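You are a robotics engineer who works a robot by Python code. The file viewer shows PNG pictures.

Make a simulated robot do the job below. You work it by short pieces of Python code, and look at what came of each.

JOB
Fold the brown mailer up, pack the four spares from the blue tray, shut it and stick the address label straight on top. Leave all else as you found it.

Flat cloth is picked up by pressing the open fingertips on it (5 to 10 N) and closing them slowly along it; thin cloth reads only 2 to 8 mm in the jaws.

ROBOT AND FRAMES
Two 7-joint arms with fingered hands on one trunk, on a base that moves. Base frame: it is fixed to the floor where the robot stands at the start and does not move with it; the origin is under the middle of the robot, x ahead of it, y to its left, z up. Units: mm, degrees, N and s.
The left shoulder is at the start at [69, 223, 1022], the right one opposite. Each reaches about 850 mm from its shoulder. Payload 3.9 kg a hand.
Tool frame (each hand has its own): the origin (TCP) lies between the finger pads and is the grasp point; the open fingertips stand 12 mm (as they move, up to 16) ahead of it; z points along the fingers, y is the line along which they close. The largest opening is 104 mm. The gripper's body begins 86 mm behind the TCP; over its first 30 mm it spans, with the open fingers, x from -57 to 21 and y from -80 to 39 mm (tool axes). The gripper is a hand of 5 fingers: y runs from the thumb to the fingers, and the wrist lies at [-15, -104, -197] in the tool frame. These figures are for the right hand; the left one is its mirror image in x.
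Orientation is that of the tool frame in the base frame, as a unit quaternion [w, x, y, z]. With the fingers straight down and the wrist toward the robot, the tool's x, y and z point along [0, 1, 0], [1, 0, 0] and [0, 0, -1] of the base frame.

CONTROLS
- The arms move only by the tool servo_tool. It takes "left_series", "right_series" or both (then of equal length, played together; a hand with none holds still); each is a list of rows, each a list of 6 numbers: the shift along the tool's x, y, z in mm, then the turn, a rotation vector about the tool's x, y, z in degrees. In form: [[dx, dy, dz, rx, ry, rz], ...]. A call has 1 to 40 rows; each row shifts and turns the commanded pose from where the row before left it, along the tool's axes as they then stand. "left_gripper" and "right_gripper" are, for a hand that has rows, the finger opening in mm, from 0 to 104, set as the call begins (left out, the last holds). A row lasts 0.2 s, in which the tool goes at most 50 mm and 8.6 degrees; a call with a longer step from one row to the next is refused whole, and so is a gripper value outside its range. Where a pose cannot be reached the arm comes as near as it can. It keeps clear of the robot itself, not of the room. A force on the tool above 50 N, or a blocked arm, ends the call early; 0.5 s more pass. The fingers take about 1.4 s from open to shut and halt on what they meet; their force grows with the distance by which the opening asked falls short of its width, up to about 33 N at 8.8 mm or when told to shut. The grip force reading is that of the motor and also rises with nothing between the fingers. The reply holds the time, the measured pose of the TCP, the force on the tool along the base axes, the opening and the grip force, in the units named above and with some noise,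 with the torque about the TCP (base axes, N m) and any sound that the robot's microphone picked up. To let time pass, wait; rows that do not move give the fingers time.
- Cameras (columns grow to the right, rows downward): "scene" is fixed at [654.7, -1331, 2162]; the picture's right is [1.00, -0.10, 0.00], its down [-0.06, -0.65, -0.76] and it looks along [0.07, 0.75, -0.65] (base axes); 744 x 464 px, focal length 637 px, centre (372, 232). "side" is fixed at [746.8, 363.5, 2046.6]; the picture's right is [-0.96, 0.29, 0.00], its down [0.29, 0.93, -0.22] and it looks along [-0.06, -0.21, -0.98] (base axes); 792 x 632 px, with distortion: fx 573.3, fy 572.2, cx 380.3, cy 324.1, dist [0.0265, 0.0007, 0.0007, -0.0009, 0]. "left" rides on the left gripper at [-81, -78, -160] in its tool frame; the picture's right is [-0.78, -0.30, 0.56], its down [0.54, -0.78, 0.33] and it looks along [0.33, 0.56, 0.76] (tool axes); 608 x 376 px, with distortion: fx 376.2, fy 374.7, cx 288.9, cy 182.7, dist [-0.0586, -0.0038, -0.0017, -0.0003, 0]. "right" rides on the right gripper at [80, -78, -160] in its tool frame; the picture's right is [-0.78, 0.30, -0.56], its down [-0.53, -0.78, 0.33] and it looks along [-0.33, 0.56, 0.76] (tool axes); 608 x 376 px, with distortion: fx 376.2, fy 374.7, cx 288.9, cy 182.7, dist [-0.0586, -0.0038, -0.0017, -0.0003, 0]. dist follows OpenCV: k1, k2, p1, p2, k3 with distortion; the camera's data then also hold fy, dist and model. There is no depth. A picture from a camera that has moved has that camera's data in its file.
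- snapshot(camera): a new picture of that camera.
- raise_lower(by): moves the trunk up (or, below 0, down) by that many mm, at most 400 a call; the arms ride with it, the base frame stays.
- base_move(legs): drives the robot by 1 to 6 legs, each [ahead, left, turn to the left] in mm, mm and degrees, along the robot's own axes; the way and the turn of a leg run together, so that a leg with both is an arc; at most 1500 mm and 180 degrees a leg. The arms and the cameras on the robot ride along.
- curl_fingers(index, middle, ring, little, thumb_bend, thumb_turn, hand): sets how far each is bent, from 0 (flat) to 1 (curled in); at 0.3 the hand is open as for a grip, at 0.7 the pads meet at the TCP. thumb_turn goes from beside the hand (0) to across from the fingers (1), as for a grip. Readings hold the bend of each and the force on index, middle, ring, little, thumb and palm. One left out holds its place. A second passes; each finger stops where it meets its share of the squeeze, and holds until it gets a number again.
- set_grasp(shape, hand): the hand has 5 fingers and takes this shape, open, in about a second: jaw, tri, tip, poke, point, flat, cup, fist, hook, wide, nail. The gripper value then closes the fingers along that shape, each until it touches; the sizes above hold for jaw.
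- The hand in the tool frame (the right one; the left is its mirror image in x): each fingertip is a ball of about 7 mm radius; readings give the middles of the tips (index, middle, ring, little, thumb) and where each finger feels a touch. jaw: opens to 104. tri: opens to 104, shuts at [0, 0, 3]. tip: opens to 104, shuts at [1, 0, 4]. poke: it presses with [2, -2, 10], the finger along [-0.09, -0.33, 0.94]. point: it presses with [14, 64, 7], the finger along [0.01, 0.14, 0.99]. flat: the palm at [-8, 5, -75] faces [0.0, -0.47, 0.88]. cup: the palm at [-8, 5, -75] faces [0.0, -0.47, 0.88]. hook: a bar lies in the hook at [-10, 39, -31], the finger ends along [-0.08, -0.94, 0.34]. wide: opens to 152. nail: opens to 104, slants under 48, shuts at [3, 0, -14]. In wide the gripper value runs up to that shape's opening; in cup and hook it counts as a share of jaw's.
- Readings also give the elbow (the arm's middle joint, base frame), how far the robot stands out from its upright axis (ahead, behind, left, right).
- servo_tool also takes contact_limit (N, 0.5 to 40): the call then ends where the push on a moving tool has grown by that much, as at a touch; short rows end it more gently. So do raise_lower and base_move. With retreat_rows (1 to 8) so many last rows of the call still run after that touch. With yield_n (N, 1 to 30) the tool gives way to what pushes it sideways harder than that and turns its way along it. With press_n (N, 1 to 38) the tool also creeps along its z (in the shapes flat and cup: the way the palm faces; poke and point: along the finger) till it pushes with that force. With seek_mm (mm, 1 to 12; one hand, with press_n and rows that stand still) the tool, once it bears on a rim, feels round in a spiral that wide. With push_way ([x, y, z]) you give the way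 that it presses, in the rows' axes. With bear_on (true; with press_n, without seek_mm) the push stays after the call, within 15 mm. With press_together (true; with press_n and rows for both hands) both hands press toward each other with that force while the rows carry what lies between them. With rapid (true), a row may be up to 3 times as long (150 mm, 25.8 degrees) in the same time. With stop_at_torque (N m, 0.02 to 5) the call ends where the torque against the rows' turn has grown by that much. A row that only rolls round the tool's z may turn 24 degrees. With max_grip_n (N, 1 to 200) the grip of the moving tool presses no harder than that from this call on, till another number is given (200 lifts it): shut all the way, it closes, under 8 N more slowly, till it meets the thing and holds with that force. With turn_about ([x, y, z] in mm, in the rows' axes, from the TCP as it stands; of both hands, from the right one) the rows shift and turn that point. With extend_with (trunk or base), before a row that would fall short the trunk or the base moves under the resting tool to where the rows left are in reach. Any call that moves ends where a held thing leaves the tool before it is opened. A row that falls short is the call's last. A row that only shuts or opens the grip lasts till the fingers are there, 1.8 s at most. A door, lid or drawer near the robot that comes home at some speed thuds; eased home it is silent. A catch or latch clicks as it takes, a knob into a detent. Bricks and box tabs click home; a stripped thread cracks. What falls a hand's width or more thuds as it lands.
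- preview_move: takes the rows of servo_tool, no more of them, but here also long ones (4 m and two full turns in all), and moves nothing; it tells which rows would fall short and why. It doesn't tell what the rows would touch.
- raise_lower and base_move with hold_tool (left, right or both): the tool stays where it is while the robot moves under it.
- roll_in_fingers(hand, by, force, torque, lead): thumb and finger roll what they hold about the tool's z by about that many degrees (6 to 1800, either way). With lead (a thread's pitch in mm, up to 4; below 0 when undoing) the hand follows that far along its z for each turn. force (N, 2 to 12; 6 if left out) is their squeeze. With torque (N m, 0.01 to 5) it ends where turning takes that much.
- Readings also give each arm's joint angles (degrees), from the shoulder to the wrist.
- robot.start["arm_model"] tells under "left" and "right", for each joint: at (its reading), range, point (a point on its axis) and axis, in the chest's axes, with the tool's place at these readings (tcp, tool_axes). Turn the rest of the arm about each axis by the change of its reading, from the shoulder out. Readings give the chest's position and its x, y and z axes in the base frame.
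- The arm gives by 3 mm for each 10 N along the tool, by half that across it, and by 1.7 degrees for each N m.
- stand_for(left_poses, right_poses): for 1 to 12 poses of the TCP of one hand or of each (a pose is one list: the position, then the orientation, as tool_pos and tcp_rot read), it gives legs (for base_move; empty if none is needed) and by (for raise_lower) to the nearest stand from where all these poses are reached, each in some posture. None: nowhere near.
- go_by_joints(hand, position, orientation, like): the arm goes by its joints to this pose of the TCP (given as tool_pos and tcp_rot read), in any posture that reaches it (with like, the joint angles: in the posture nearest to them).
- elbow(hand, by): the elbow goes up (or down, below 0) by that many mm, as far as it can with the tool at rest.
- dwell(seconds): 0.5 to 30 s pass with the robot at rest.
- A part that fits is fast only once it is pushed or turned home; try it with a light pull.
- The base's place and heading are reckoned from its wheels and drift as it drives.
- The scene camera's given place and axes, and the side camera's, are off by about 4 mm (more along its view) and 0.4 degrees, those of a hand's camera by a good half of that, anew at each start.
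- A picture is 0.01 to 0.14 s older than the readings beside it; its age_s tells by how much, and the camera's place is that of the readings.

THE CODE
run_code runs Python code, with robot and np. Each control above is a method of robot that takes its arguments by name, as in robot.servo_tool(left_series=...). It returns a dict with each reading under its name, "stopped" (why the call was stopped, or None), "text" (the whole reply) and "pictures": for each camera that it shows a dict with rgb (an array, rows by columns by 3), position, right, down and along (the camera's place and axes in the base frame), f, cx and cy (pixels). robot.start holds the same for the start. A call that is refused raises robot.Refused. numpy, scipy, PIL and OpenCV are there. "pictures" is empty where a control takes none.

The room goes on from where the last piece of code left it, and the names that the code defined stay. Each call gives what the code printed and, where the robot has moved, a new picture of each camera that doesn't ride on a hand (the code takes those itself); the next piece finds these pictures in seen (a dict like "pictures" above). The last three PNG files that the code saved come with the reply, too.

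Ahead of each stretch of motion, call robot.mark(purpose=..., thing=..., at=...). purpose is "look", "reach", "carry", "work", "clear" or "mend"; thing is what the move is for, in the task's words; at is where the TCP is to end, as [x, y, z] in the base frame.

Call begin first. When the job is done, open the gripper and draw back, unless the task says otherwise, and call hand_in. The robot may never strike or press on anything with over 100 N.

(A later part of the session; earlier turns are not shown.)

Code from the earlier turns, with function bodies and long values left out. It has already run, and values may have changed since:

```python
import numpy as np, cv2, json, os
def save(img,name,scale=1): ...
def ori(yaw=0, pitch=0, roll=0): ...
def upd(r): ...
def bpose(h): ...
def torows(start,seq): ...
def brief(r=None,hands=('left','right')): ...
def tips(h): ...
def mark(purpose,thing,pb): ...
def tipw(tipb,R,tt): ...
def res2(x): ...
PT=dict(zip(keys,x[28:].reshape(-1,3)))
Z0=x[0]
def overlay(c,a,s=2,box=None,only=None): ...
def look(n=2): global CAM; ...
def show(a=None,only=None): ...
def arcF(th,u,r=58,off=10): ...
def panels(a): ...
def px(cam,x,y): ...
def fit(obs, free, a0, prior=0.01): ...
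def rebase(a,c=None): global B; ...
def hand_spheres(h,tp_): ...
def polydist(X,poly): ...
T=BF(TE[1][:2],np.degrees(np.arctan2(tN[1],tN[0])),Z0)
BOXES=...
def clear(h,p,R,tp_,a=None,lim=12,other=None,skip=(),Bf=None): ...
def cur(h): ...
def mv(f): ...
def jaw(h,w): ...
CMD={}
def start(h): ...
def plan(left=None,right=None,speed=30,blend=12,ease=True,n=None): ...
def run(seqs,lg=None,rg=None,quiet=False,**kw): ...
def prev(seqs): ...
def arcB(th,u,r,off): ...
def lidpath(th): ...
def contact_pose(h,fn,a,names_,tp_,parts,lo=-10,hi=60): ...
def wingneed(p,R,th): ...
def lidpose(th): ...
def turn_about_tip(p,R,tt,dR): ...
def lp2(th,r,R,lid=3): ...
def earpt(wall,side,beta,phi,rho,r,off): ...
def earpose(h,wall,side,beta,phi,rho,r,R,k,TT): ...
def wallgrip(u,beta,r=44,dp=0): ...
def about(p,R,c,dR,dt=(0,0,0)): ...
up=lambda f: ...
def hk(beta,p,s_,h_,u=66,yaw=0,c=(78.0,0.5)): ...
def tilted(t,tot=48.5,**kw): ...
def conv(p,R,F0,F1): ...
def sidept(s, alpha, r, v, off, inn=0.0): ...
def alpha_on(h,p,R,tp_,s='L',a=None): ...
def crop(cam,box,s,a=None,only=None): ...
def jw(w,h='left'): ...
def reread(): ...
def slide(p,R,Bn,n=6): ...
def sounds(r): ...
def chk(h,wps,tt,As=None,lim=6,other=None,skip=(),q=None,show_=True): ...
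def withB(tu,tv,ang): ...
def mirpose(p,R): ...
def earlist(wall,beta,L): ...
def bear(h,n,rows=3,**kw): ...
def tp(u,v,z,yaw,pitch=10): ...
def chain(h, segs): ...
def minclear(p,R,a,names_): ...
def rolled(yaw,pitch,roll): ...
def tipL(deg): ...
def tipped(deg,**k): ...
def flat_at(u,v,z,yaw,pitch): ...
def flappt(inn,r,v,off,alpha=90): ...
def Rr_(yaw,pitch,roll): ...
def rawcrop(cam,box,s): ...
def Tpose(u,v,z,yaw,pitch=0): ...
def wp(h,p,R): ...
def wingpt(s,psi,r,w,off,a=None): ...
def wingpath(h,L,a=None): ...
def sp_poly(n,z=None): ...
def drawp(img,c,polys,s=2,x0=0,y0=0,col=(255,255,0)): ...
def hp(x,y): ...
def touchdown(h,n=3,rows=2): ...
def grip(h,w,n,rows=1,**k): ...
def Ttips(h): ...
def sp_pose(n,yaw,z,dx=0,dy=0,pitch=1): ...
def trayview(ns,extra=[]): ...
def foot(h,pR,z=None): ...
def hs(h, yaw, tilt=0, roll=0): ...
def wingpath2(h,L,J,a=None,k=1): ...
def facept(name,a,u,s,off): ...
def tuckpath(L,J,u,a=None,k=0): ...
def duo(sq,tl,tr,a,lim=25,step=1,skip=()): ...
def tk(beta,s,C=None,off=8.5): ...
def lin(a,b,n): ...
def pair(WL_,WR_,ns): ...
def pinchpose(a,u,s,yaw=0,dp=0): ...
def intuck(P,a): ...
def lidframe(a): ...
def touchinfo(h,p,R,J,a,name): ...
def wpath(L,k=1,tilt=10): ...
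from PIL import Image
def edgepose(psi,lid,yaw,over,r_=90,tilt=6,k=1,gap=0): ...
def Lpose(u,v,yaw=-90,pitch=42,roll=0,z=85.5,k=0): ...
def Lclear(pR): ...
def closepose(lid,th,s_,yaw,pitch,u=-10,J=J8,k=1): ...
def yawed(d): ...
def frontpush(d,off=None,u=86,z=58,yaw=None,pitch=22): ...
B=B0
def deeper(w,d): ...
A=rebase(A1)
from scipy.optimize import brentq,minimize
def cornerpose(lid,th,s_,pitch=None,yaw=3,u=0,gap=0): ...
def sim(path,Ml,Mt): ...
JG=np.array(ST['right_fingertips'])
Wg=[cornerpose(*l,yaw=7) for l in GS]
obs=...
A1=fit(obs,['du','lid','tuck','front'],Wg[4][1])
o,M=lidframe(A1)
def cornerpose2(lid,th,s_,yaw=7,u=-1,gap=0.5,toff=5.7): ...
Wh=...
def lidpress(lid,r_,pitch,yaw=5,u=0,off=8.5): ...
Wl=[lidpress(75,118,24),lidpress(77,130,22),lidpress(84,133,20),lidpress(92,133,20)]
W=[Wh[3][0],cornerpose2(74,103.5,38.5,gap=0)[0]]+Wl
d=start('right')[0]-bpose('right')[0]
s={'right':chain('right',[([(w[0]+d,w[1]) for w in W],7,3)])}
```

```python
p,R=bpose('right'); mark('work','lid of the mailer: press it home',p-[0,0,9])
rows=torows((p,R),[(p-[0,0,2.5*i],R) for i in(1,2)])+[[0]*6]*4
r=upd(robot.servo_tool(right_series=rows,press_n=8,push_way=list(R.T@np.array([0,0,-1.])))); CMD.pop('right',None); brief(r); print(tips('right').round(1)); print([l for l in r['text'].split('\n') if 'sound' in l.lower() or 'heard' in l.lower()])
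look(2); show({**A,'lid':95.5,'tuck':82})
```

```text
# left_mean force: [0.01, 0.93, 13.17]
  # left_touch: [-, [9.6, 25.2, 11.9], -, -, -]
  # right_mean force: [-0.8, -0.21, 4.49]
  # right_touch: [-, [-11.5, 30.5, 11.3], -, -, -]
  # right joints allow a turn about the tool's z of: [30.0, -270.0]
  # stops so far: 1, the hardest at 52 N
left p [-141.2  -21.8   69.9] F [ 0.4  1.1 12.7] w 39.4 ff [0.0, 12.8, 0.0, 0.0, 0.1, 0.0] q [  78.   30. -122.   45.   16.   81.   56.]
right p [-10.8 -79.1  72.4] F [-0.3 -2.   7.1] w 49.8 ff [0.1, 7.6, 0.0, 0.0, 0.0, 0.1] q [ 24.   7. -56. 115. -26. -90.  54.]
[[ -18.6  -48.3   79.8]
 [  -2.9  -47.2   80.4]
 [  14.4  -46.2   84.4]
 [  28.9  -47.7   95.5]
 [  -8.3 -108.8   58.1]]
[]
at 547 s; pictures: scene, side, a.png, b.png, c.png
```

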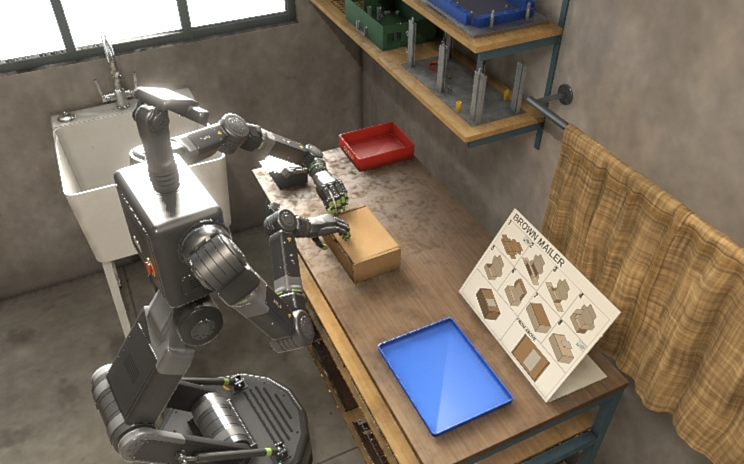

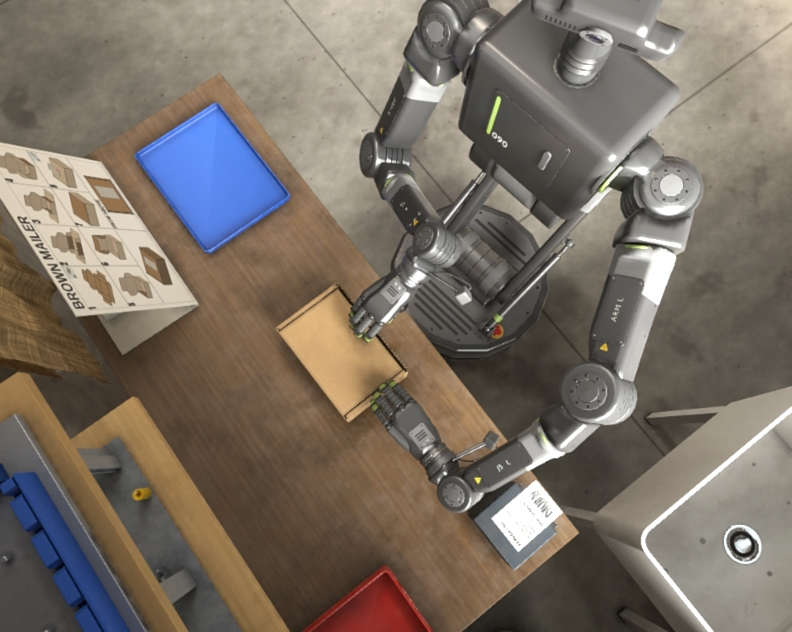

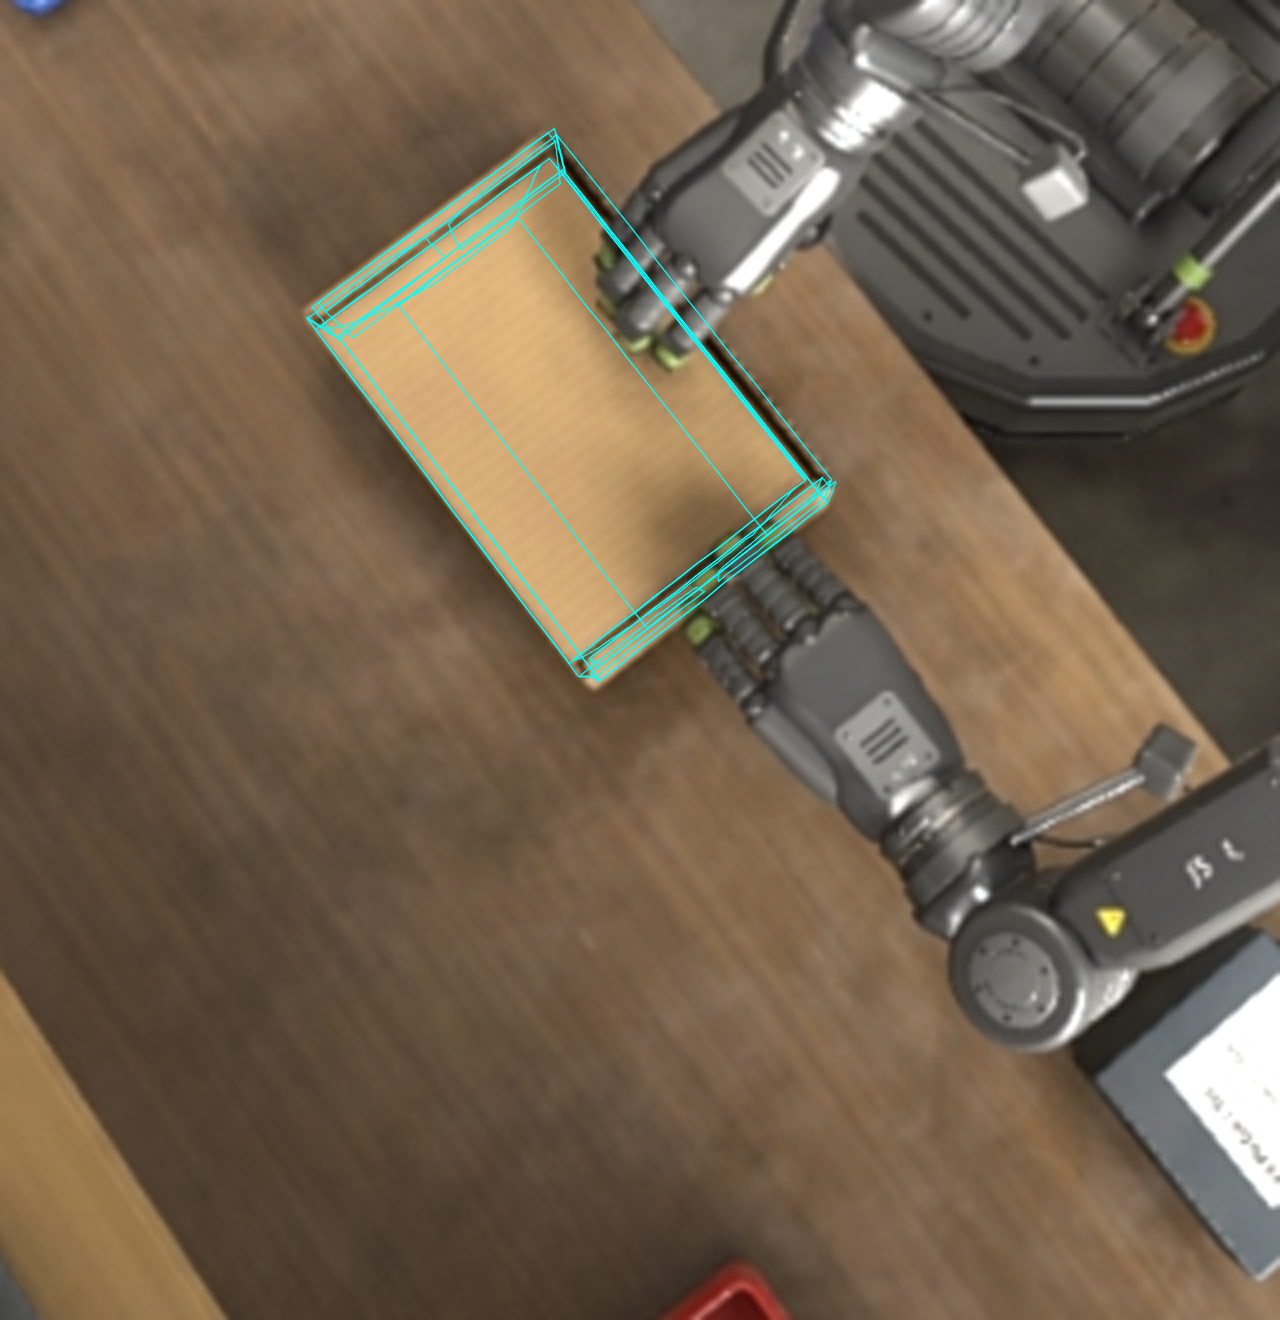

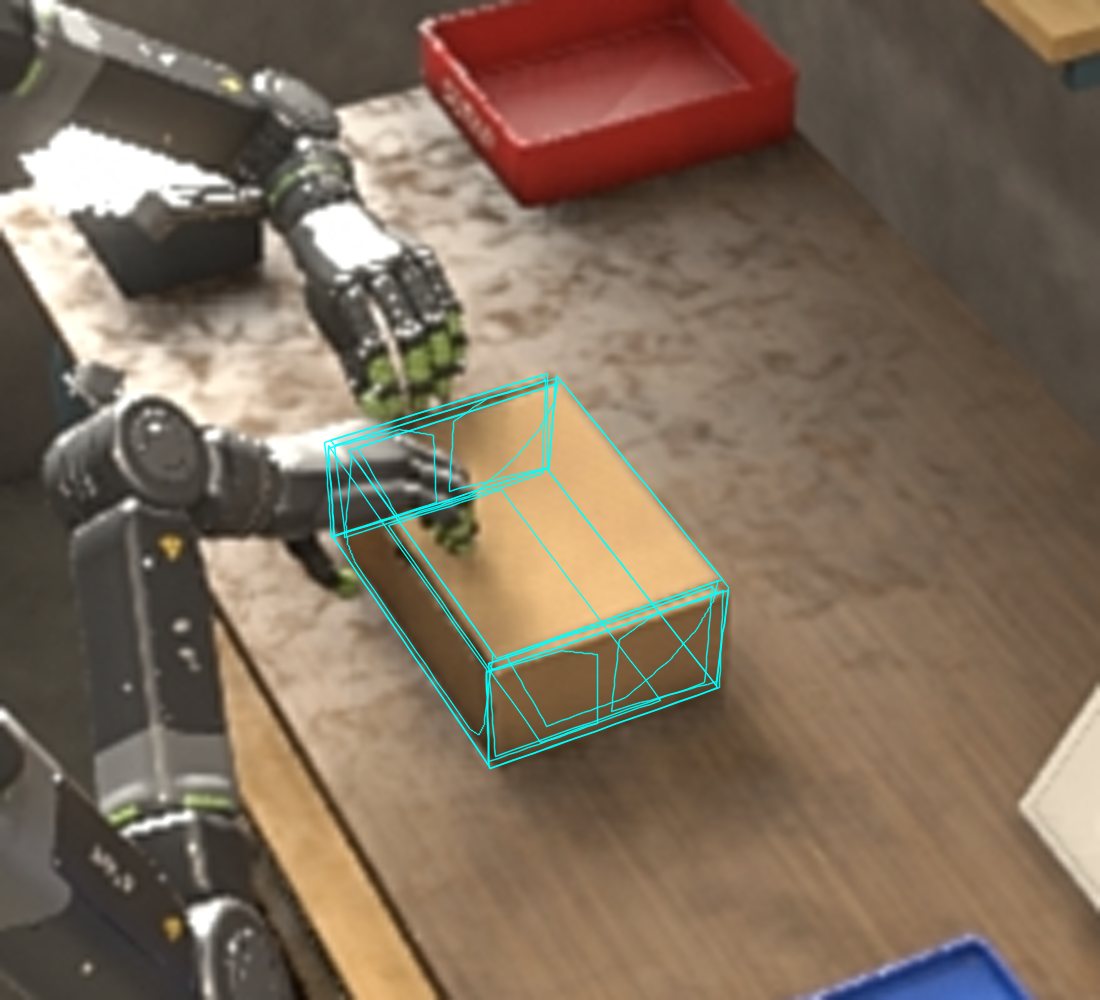

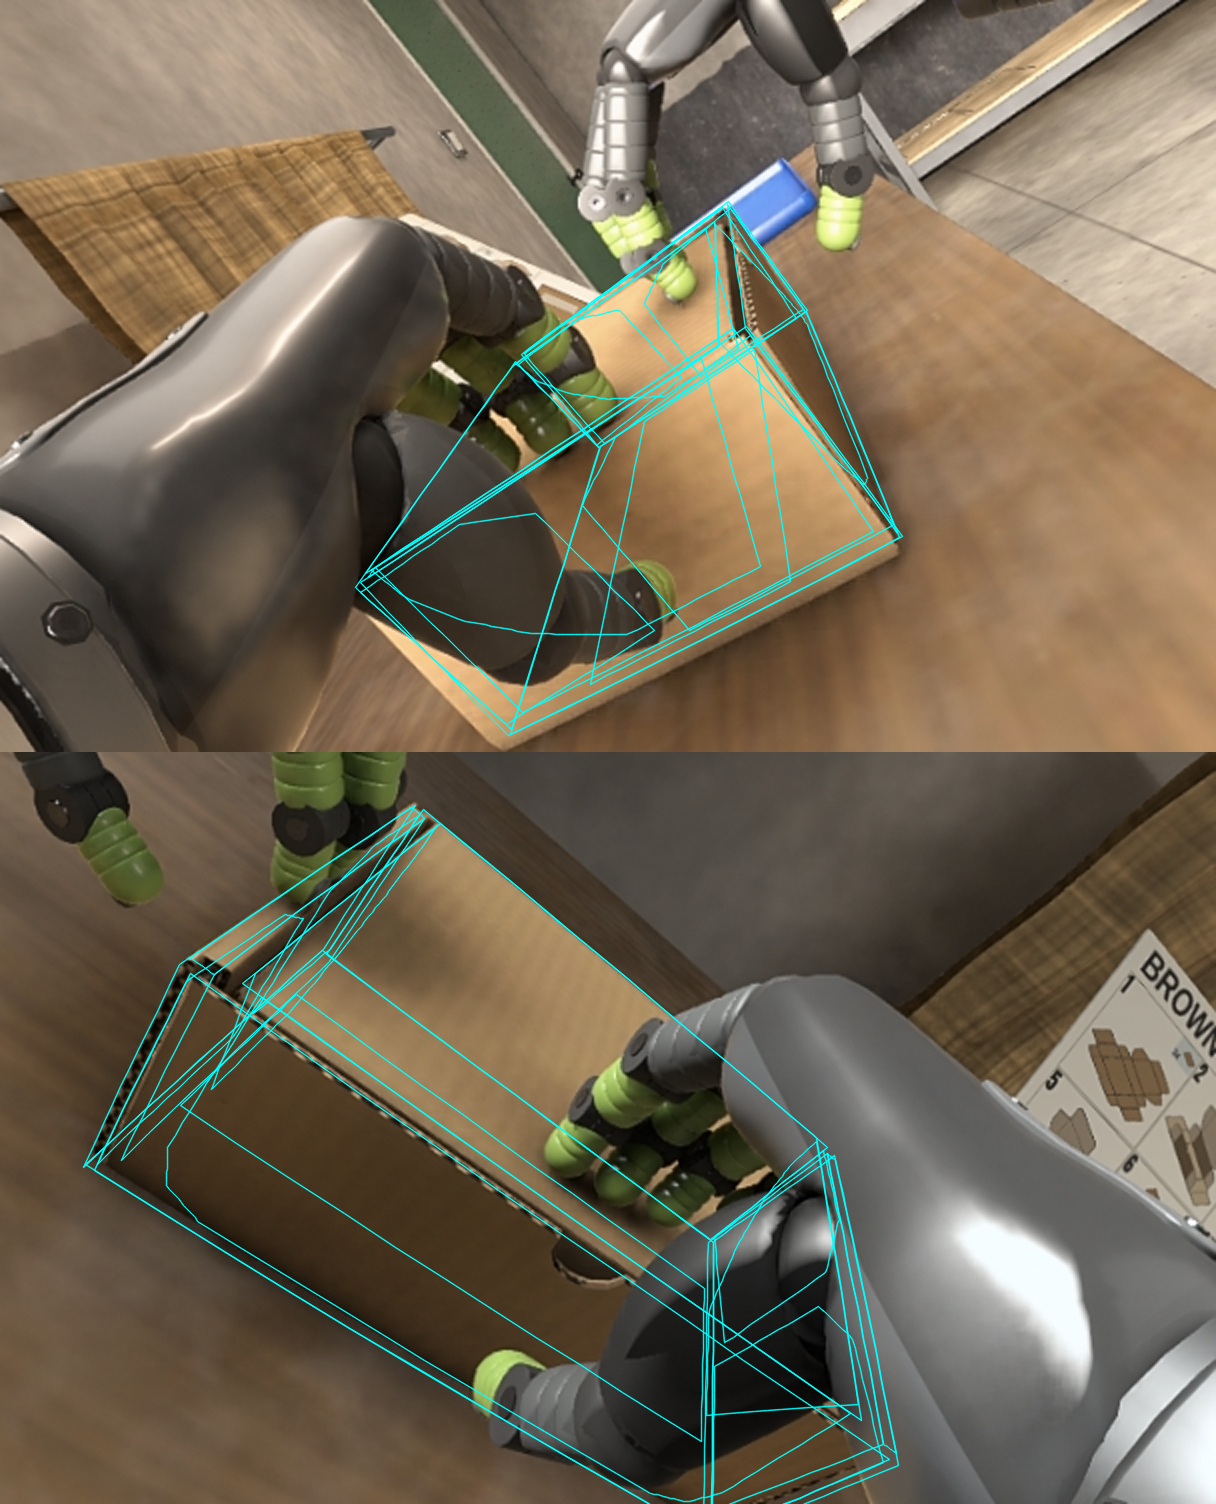

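```python
p,R=bpose('right'); mark('work','lid of the mailer: press it home and square the back wall',p-[0,7,0])
rows=[[0]*6]*2+torows((p,R),[(p-[0,1.5*i,0],R) for i in range(1,6)])+[[0]*6]*2
r=upd(robot.servo_tool(right_series=rows,press_n=14,push_way=list(R.T@np.array([0,0,-1.])))); CMD.pop('right',None); brief(r); print(tips('right').round(1))
look(2); show({**A,'back':90,'lid':91.5,'tuck':88})
```

```text
# left_mean force: [1.32, 1.15, 12.31]
  # left_touch: [-, [10.0, 26.5, 11.4], -, -, -]
  # right_mean force: [1.28, 0.14, 13.9]
  # right_touch: [[10.6, 33.9, 12.0], [-10.6, 36.3, 12.9], -, -, -]
  # right joints allow a turn about the tool's z of: [30.0, -280.0]
  # stops so far: 1, the hardest at 52 N
left p [-141.4  -21.6   69.5] F [ 0.2  0.8 12. ] w 39.4 ff [0.0, 12.2, 0.0, 0.0, 0.1, 0.0] q [  78.   30. -122.   45.   16.   81.   56.]
right p [ -8.6 -85.7  71.7] F [-0.7  2.3 14.2] w 51.5 ff [1.9, 12.5, 0.0, 0.0, 0.0, 0.1] q [ 24.   7. -57. 115. -27. -90.  55.]
[[ -16.4  -55.    79.7]
 [  -0.3  -49.3   80. ]
 [  16.7  -53.    84.4]
 [  31.1  -54.8   95.4]
 [  -6.2 -115.    56.8]]
at 550 s; pictures: scene, side, a.png, b.png, c.png
```

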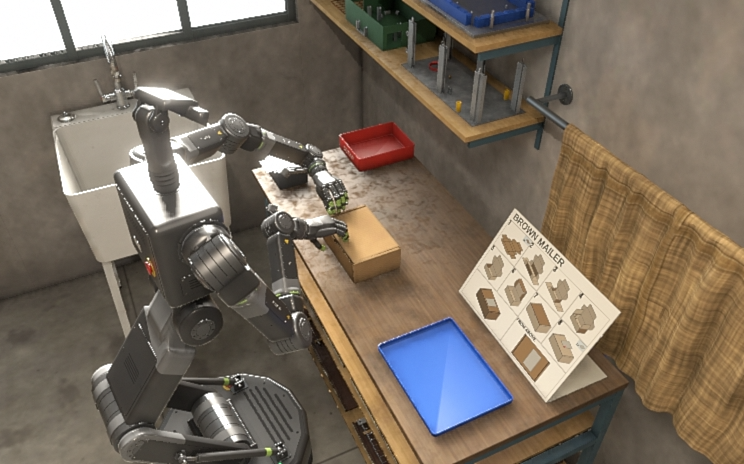

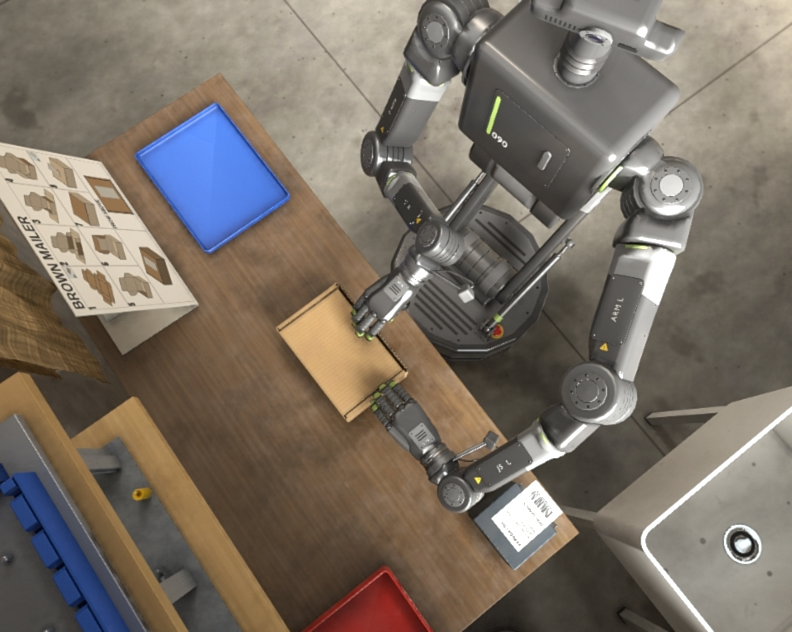

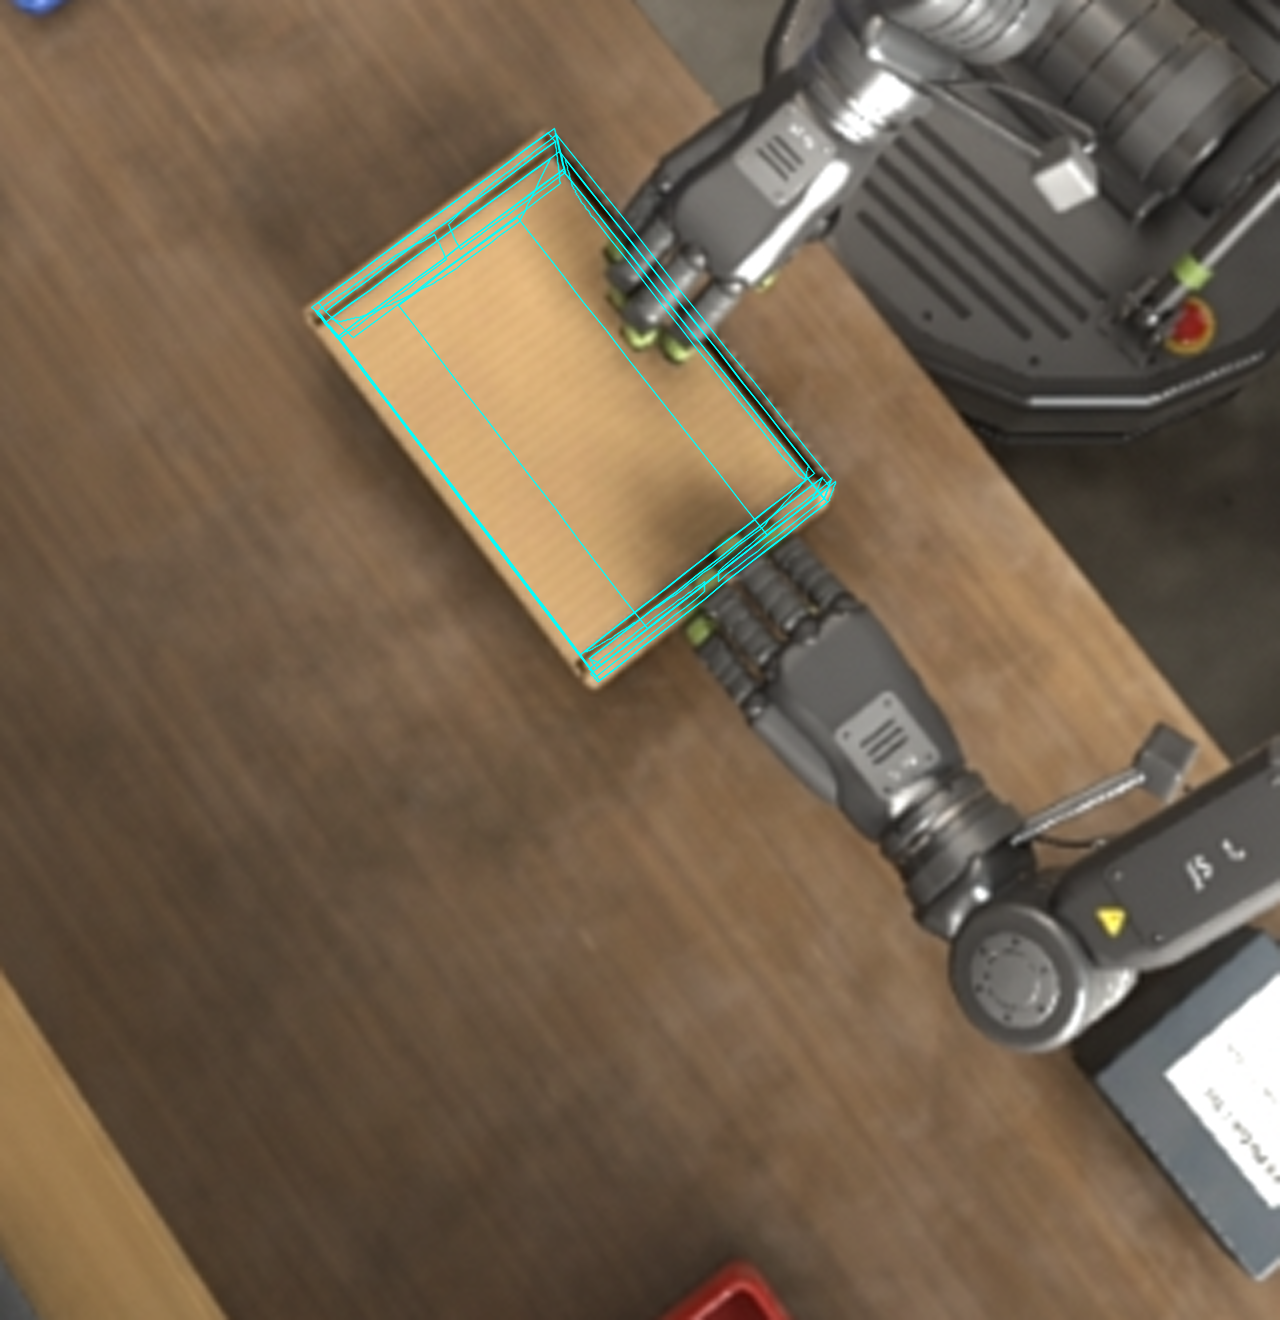

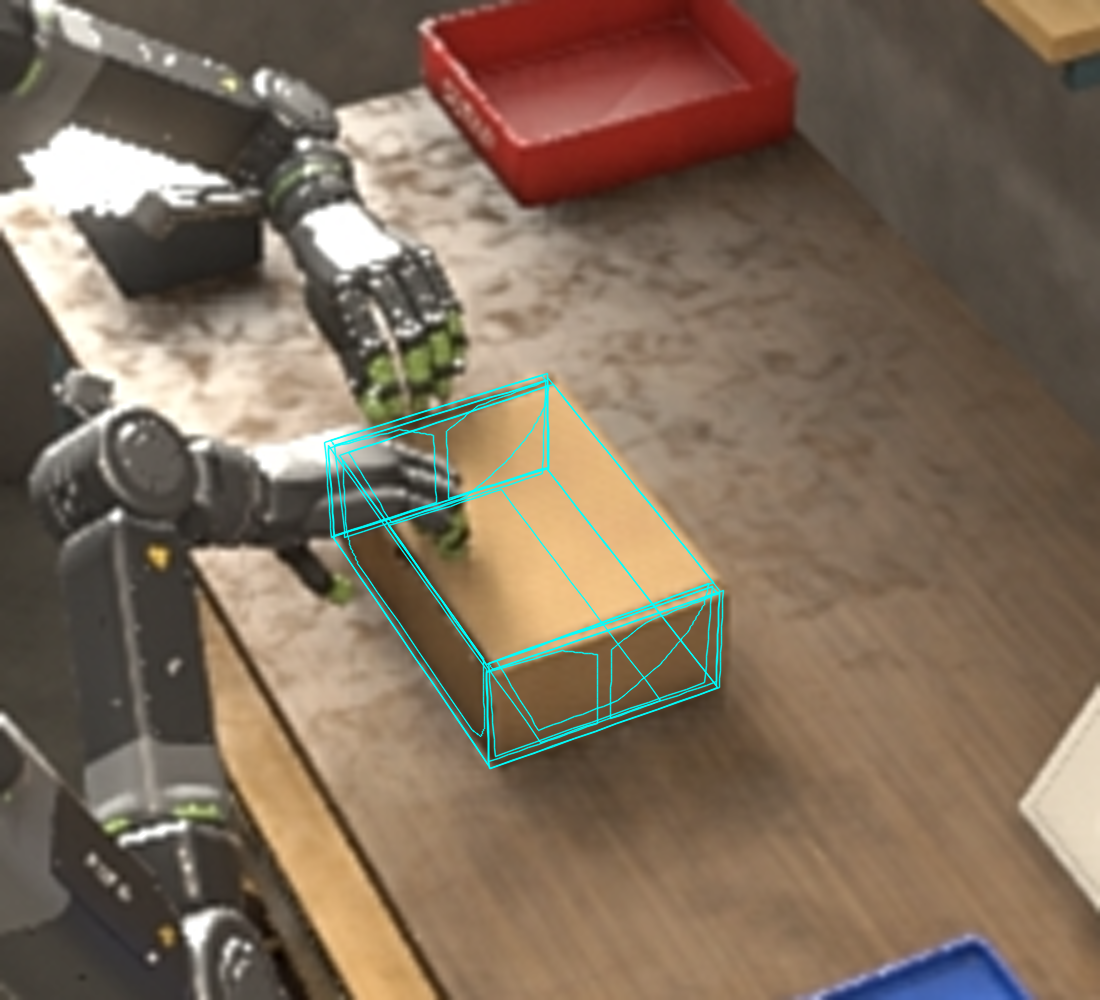

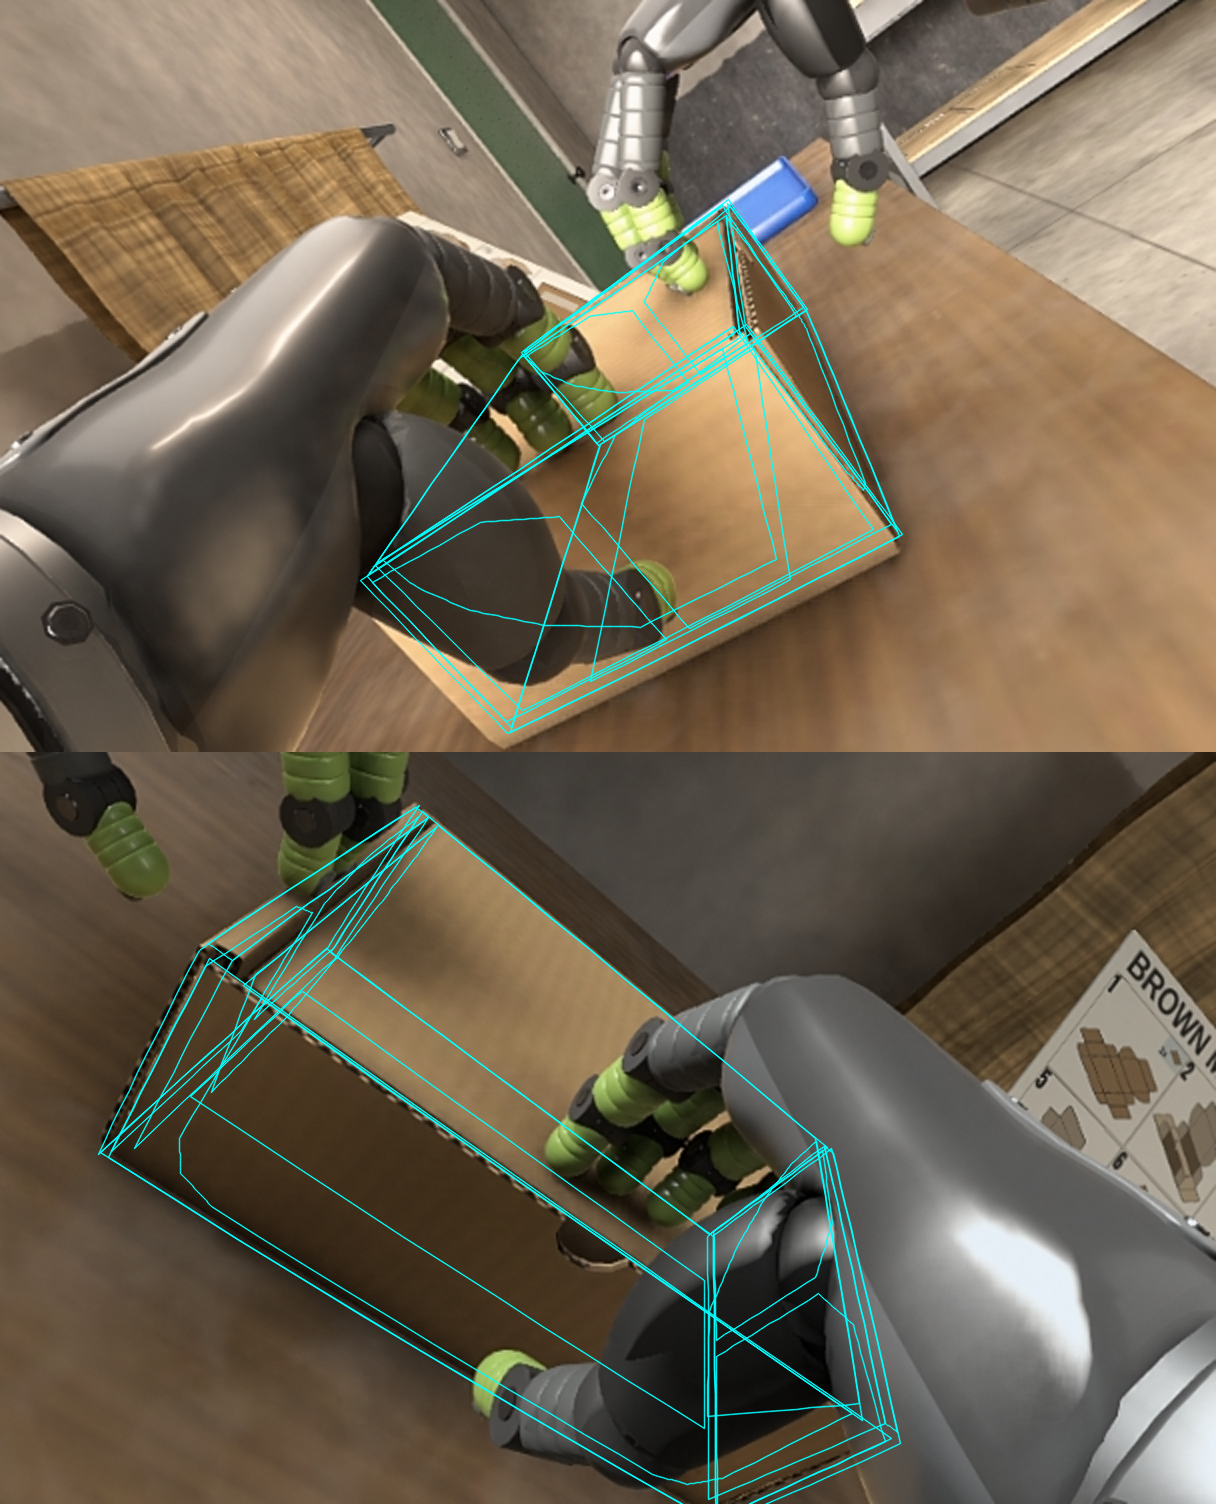

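```python
p,R=bpose('right'); mark('clear','lid of the mailer',p+[0,0,30])
s={'right':chain('right',[([(p+[0,3,12],R),(p+[3,3,40],R)],10,3)])}; print(len(s['right']))
r=run(s); print(tips('right').round(1)); look(3); show({**A,'lid':95,'tuck':82})
```

```text
7
right off aim by [-1.2 -0.8 -7.5]
  # left_touch: [-, [10.1, 26.5, 12.1], -, -, -]
  # right joints allow a turn about the tool's z of: [30.0, -270.0]
  # stops so far: 1, the hardest at 52 N
right p [ -6.8 -83.5 104.2] F [0.1 1.  0.5] w 49.8 ff [0.0, 0.0, 0.1, 0.1, 0.1, 0.0] q [ 26.   5. -54. 118. -24. -96.  50.]
[[ -14.6  -52.5  111.2]
 [   1.2  -51.2  111.3]
 [  18.5  -50.4  115.8]
 [  32.9  -51.9  126.9]
 [  -4.4 -113.3   90.3]]
at 552 s; pictures: scene, side, a.png, b.png, c.png
```

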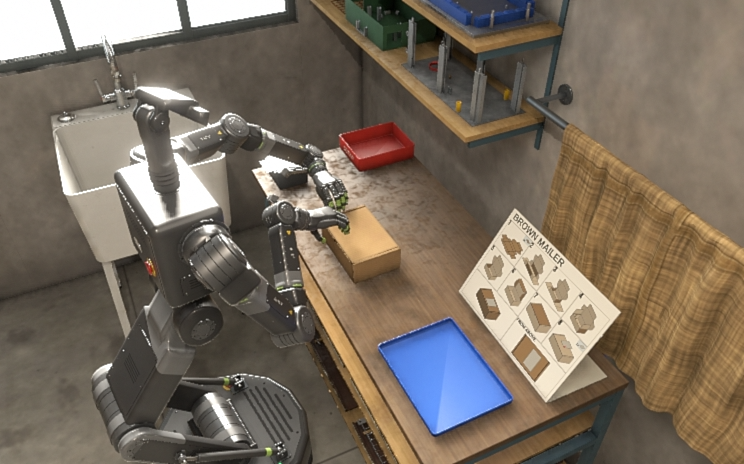

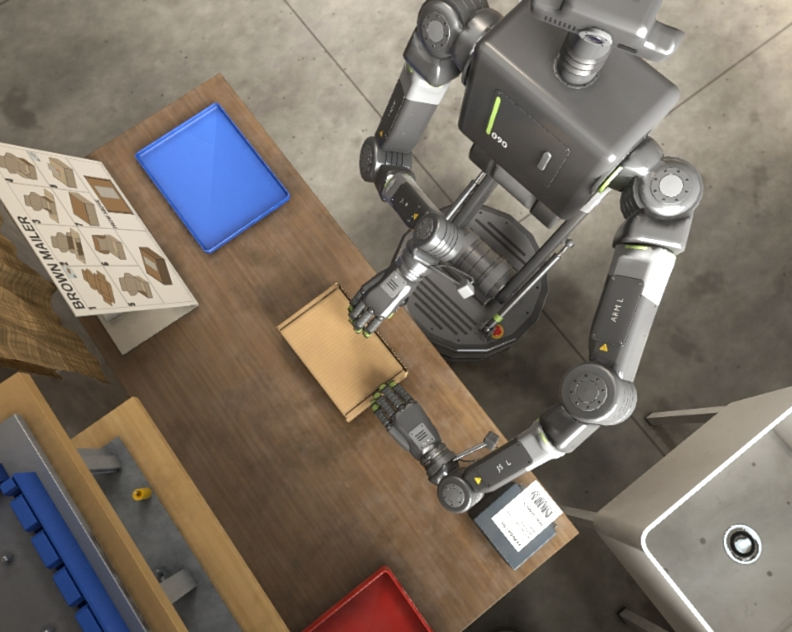

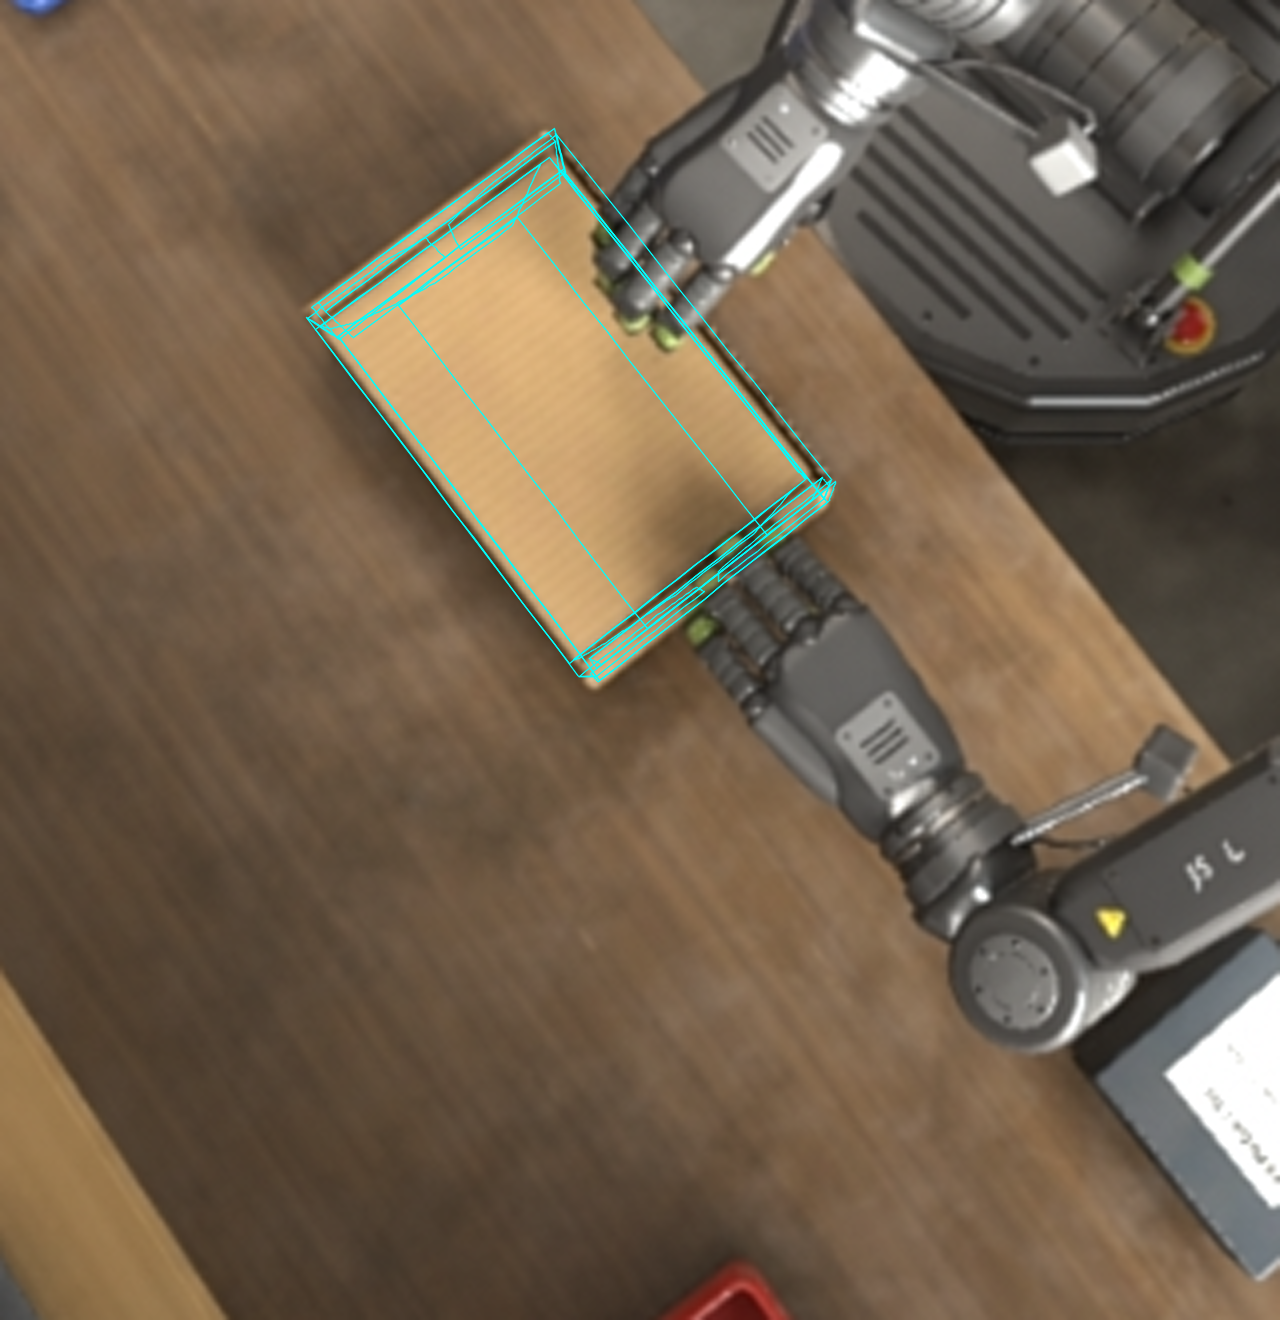

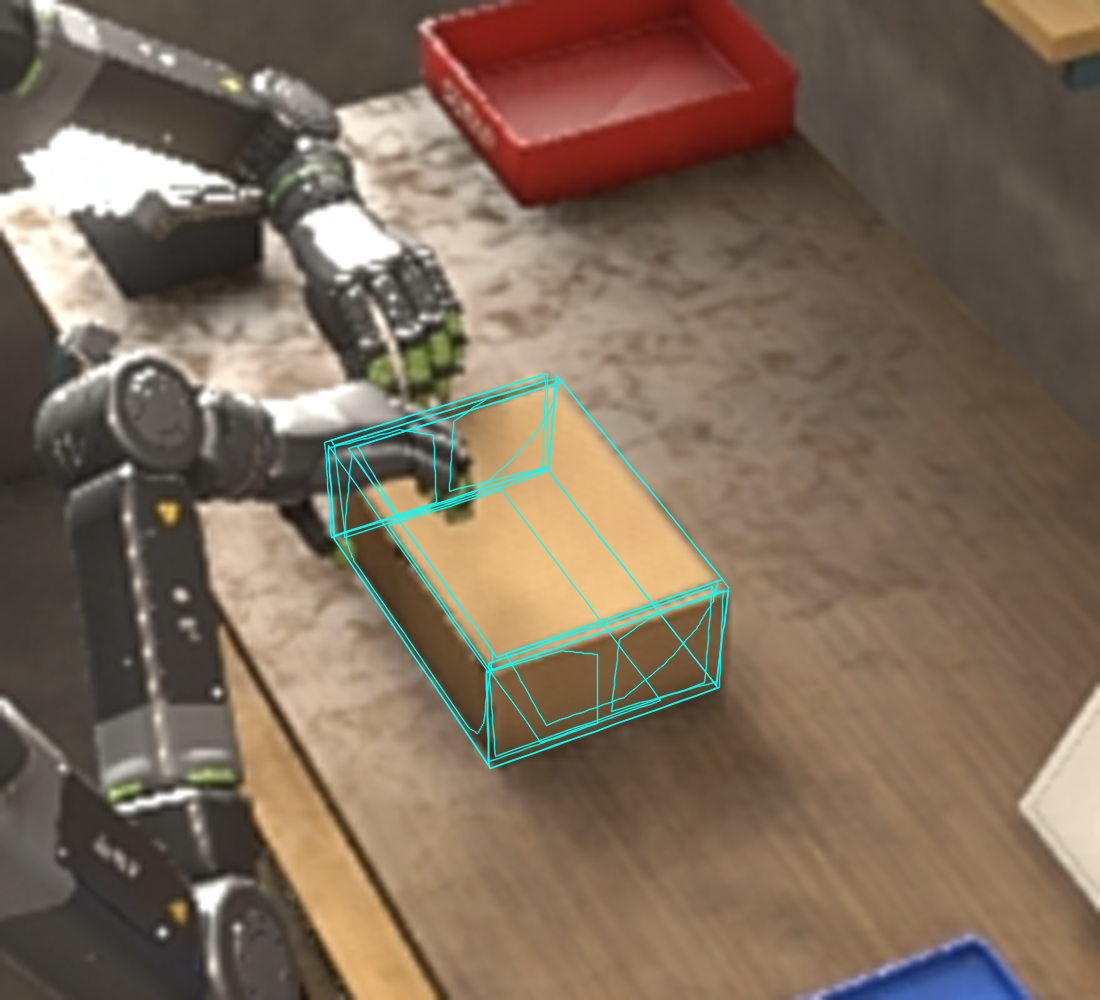

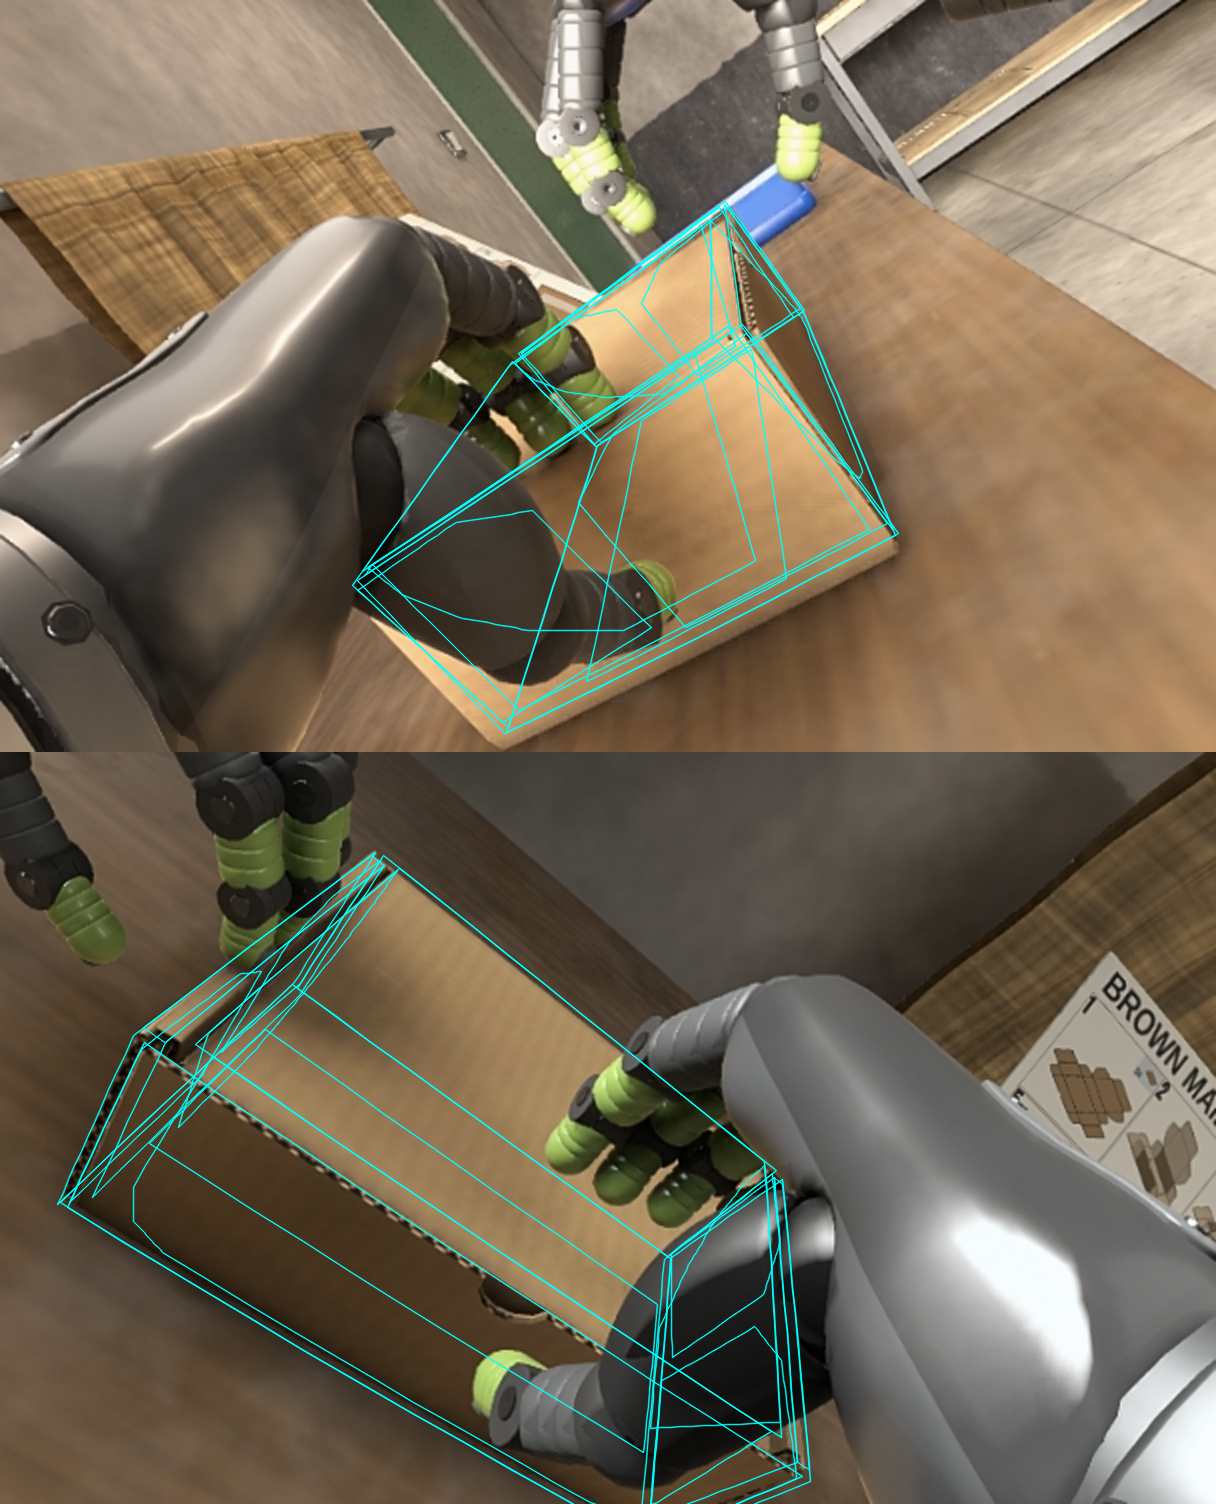

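```python
A.update(back=87,lid=94.5,tuck=85,front=90)
look(4)
for k in PT:
    if 'lab' in k or 'disp' in k: print(k,np.round(T.l(PT[k]),1),B.l(PT[k]).round(1))
print(BOXES, T.o, Z0, T.ang, B.ang)
def zoom(c,box,k): return np.array(Image.fromarray(np.clip(c['rgb'],0,255).astype('uint8')).crop(box).resize(((box[2]-box[0])*k,(box[3]-box[1])*k),Image.BICUBIC))
save(zoom(CAM['side'],(460,460,590,590),8),'a.png'); save(zoom(CAM['scene'],(245,140,325,205),12),'b.png')
```

```text
*lab FL [ 64.1 127.6  73.2] [-512.9  -25.9   73.2]
*lab FR [139.9 131.4  72.6] [-437.   -23.9   72.6]
*lab NR [143.8  17.2  71.9] [-435.7 -138.    71.9]
*lab NL [67.8 14.5 70.7] [-511.7 -139.    70.7]
*disp FR [159.6 157.4  69.6] [-416.8    1.8   69.6]
*disp NR [161.8  51.5  67.2] [-416.9 -104.2   67.2]
*disp NL [45.8 47.9 68.9] [-533.  -105.1   68.9]
{'table': ([0, 0, -40], [1311, 580, -3]), 'disp': ([np.float64(42.7732381074636), np.float64(14.511828939342672), -3], [np.float64(164.82661122747425), np.float64(157.43947529697354), 74]), 'tray': ([940, 50, -3], [1243, 280, 12]), 'shelf': ([-100, 468, 345], [1000, 700, 390]), 'scrap': ([-10, 370, -3], [200, 600, 65])} [402.8 634.3 823.7] 823.6689691721857 20.08339827462855 21.38339827462855
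at 552 s; pictures: a.png, b.png
```

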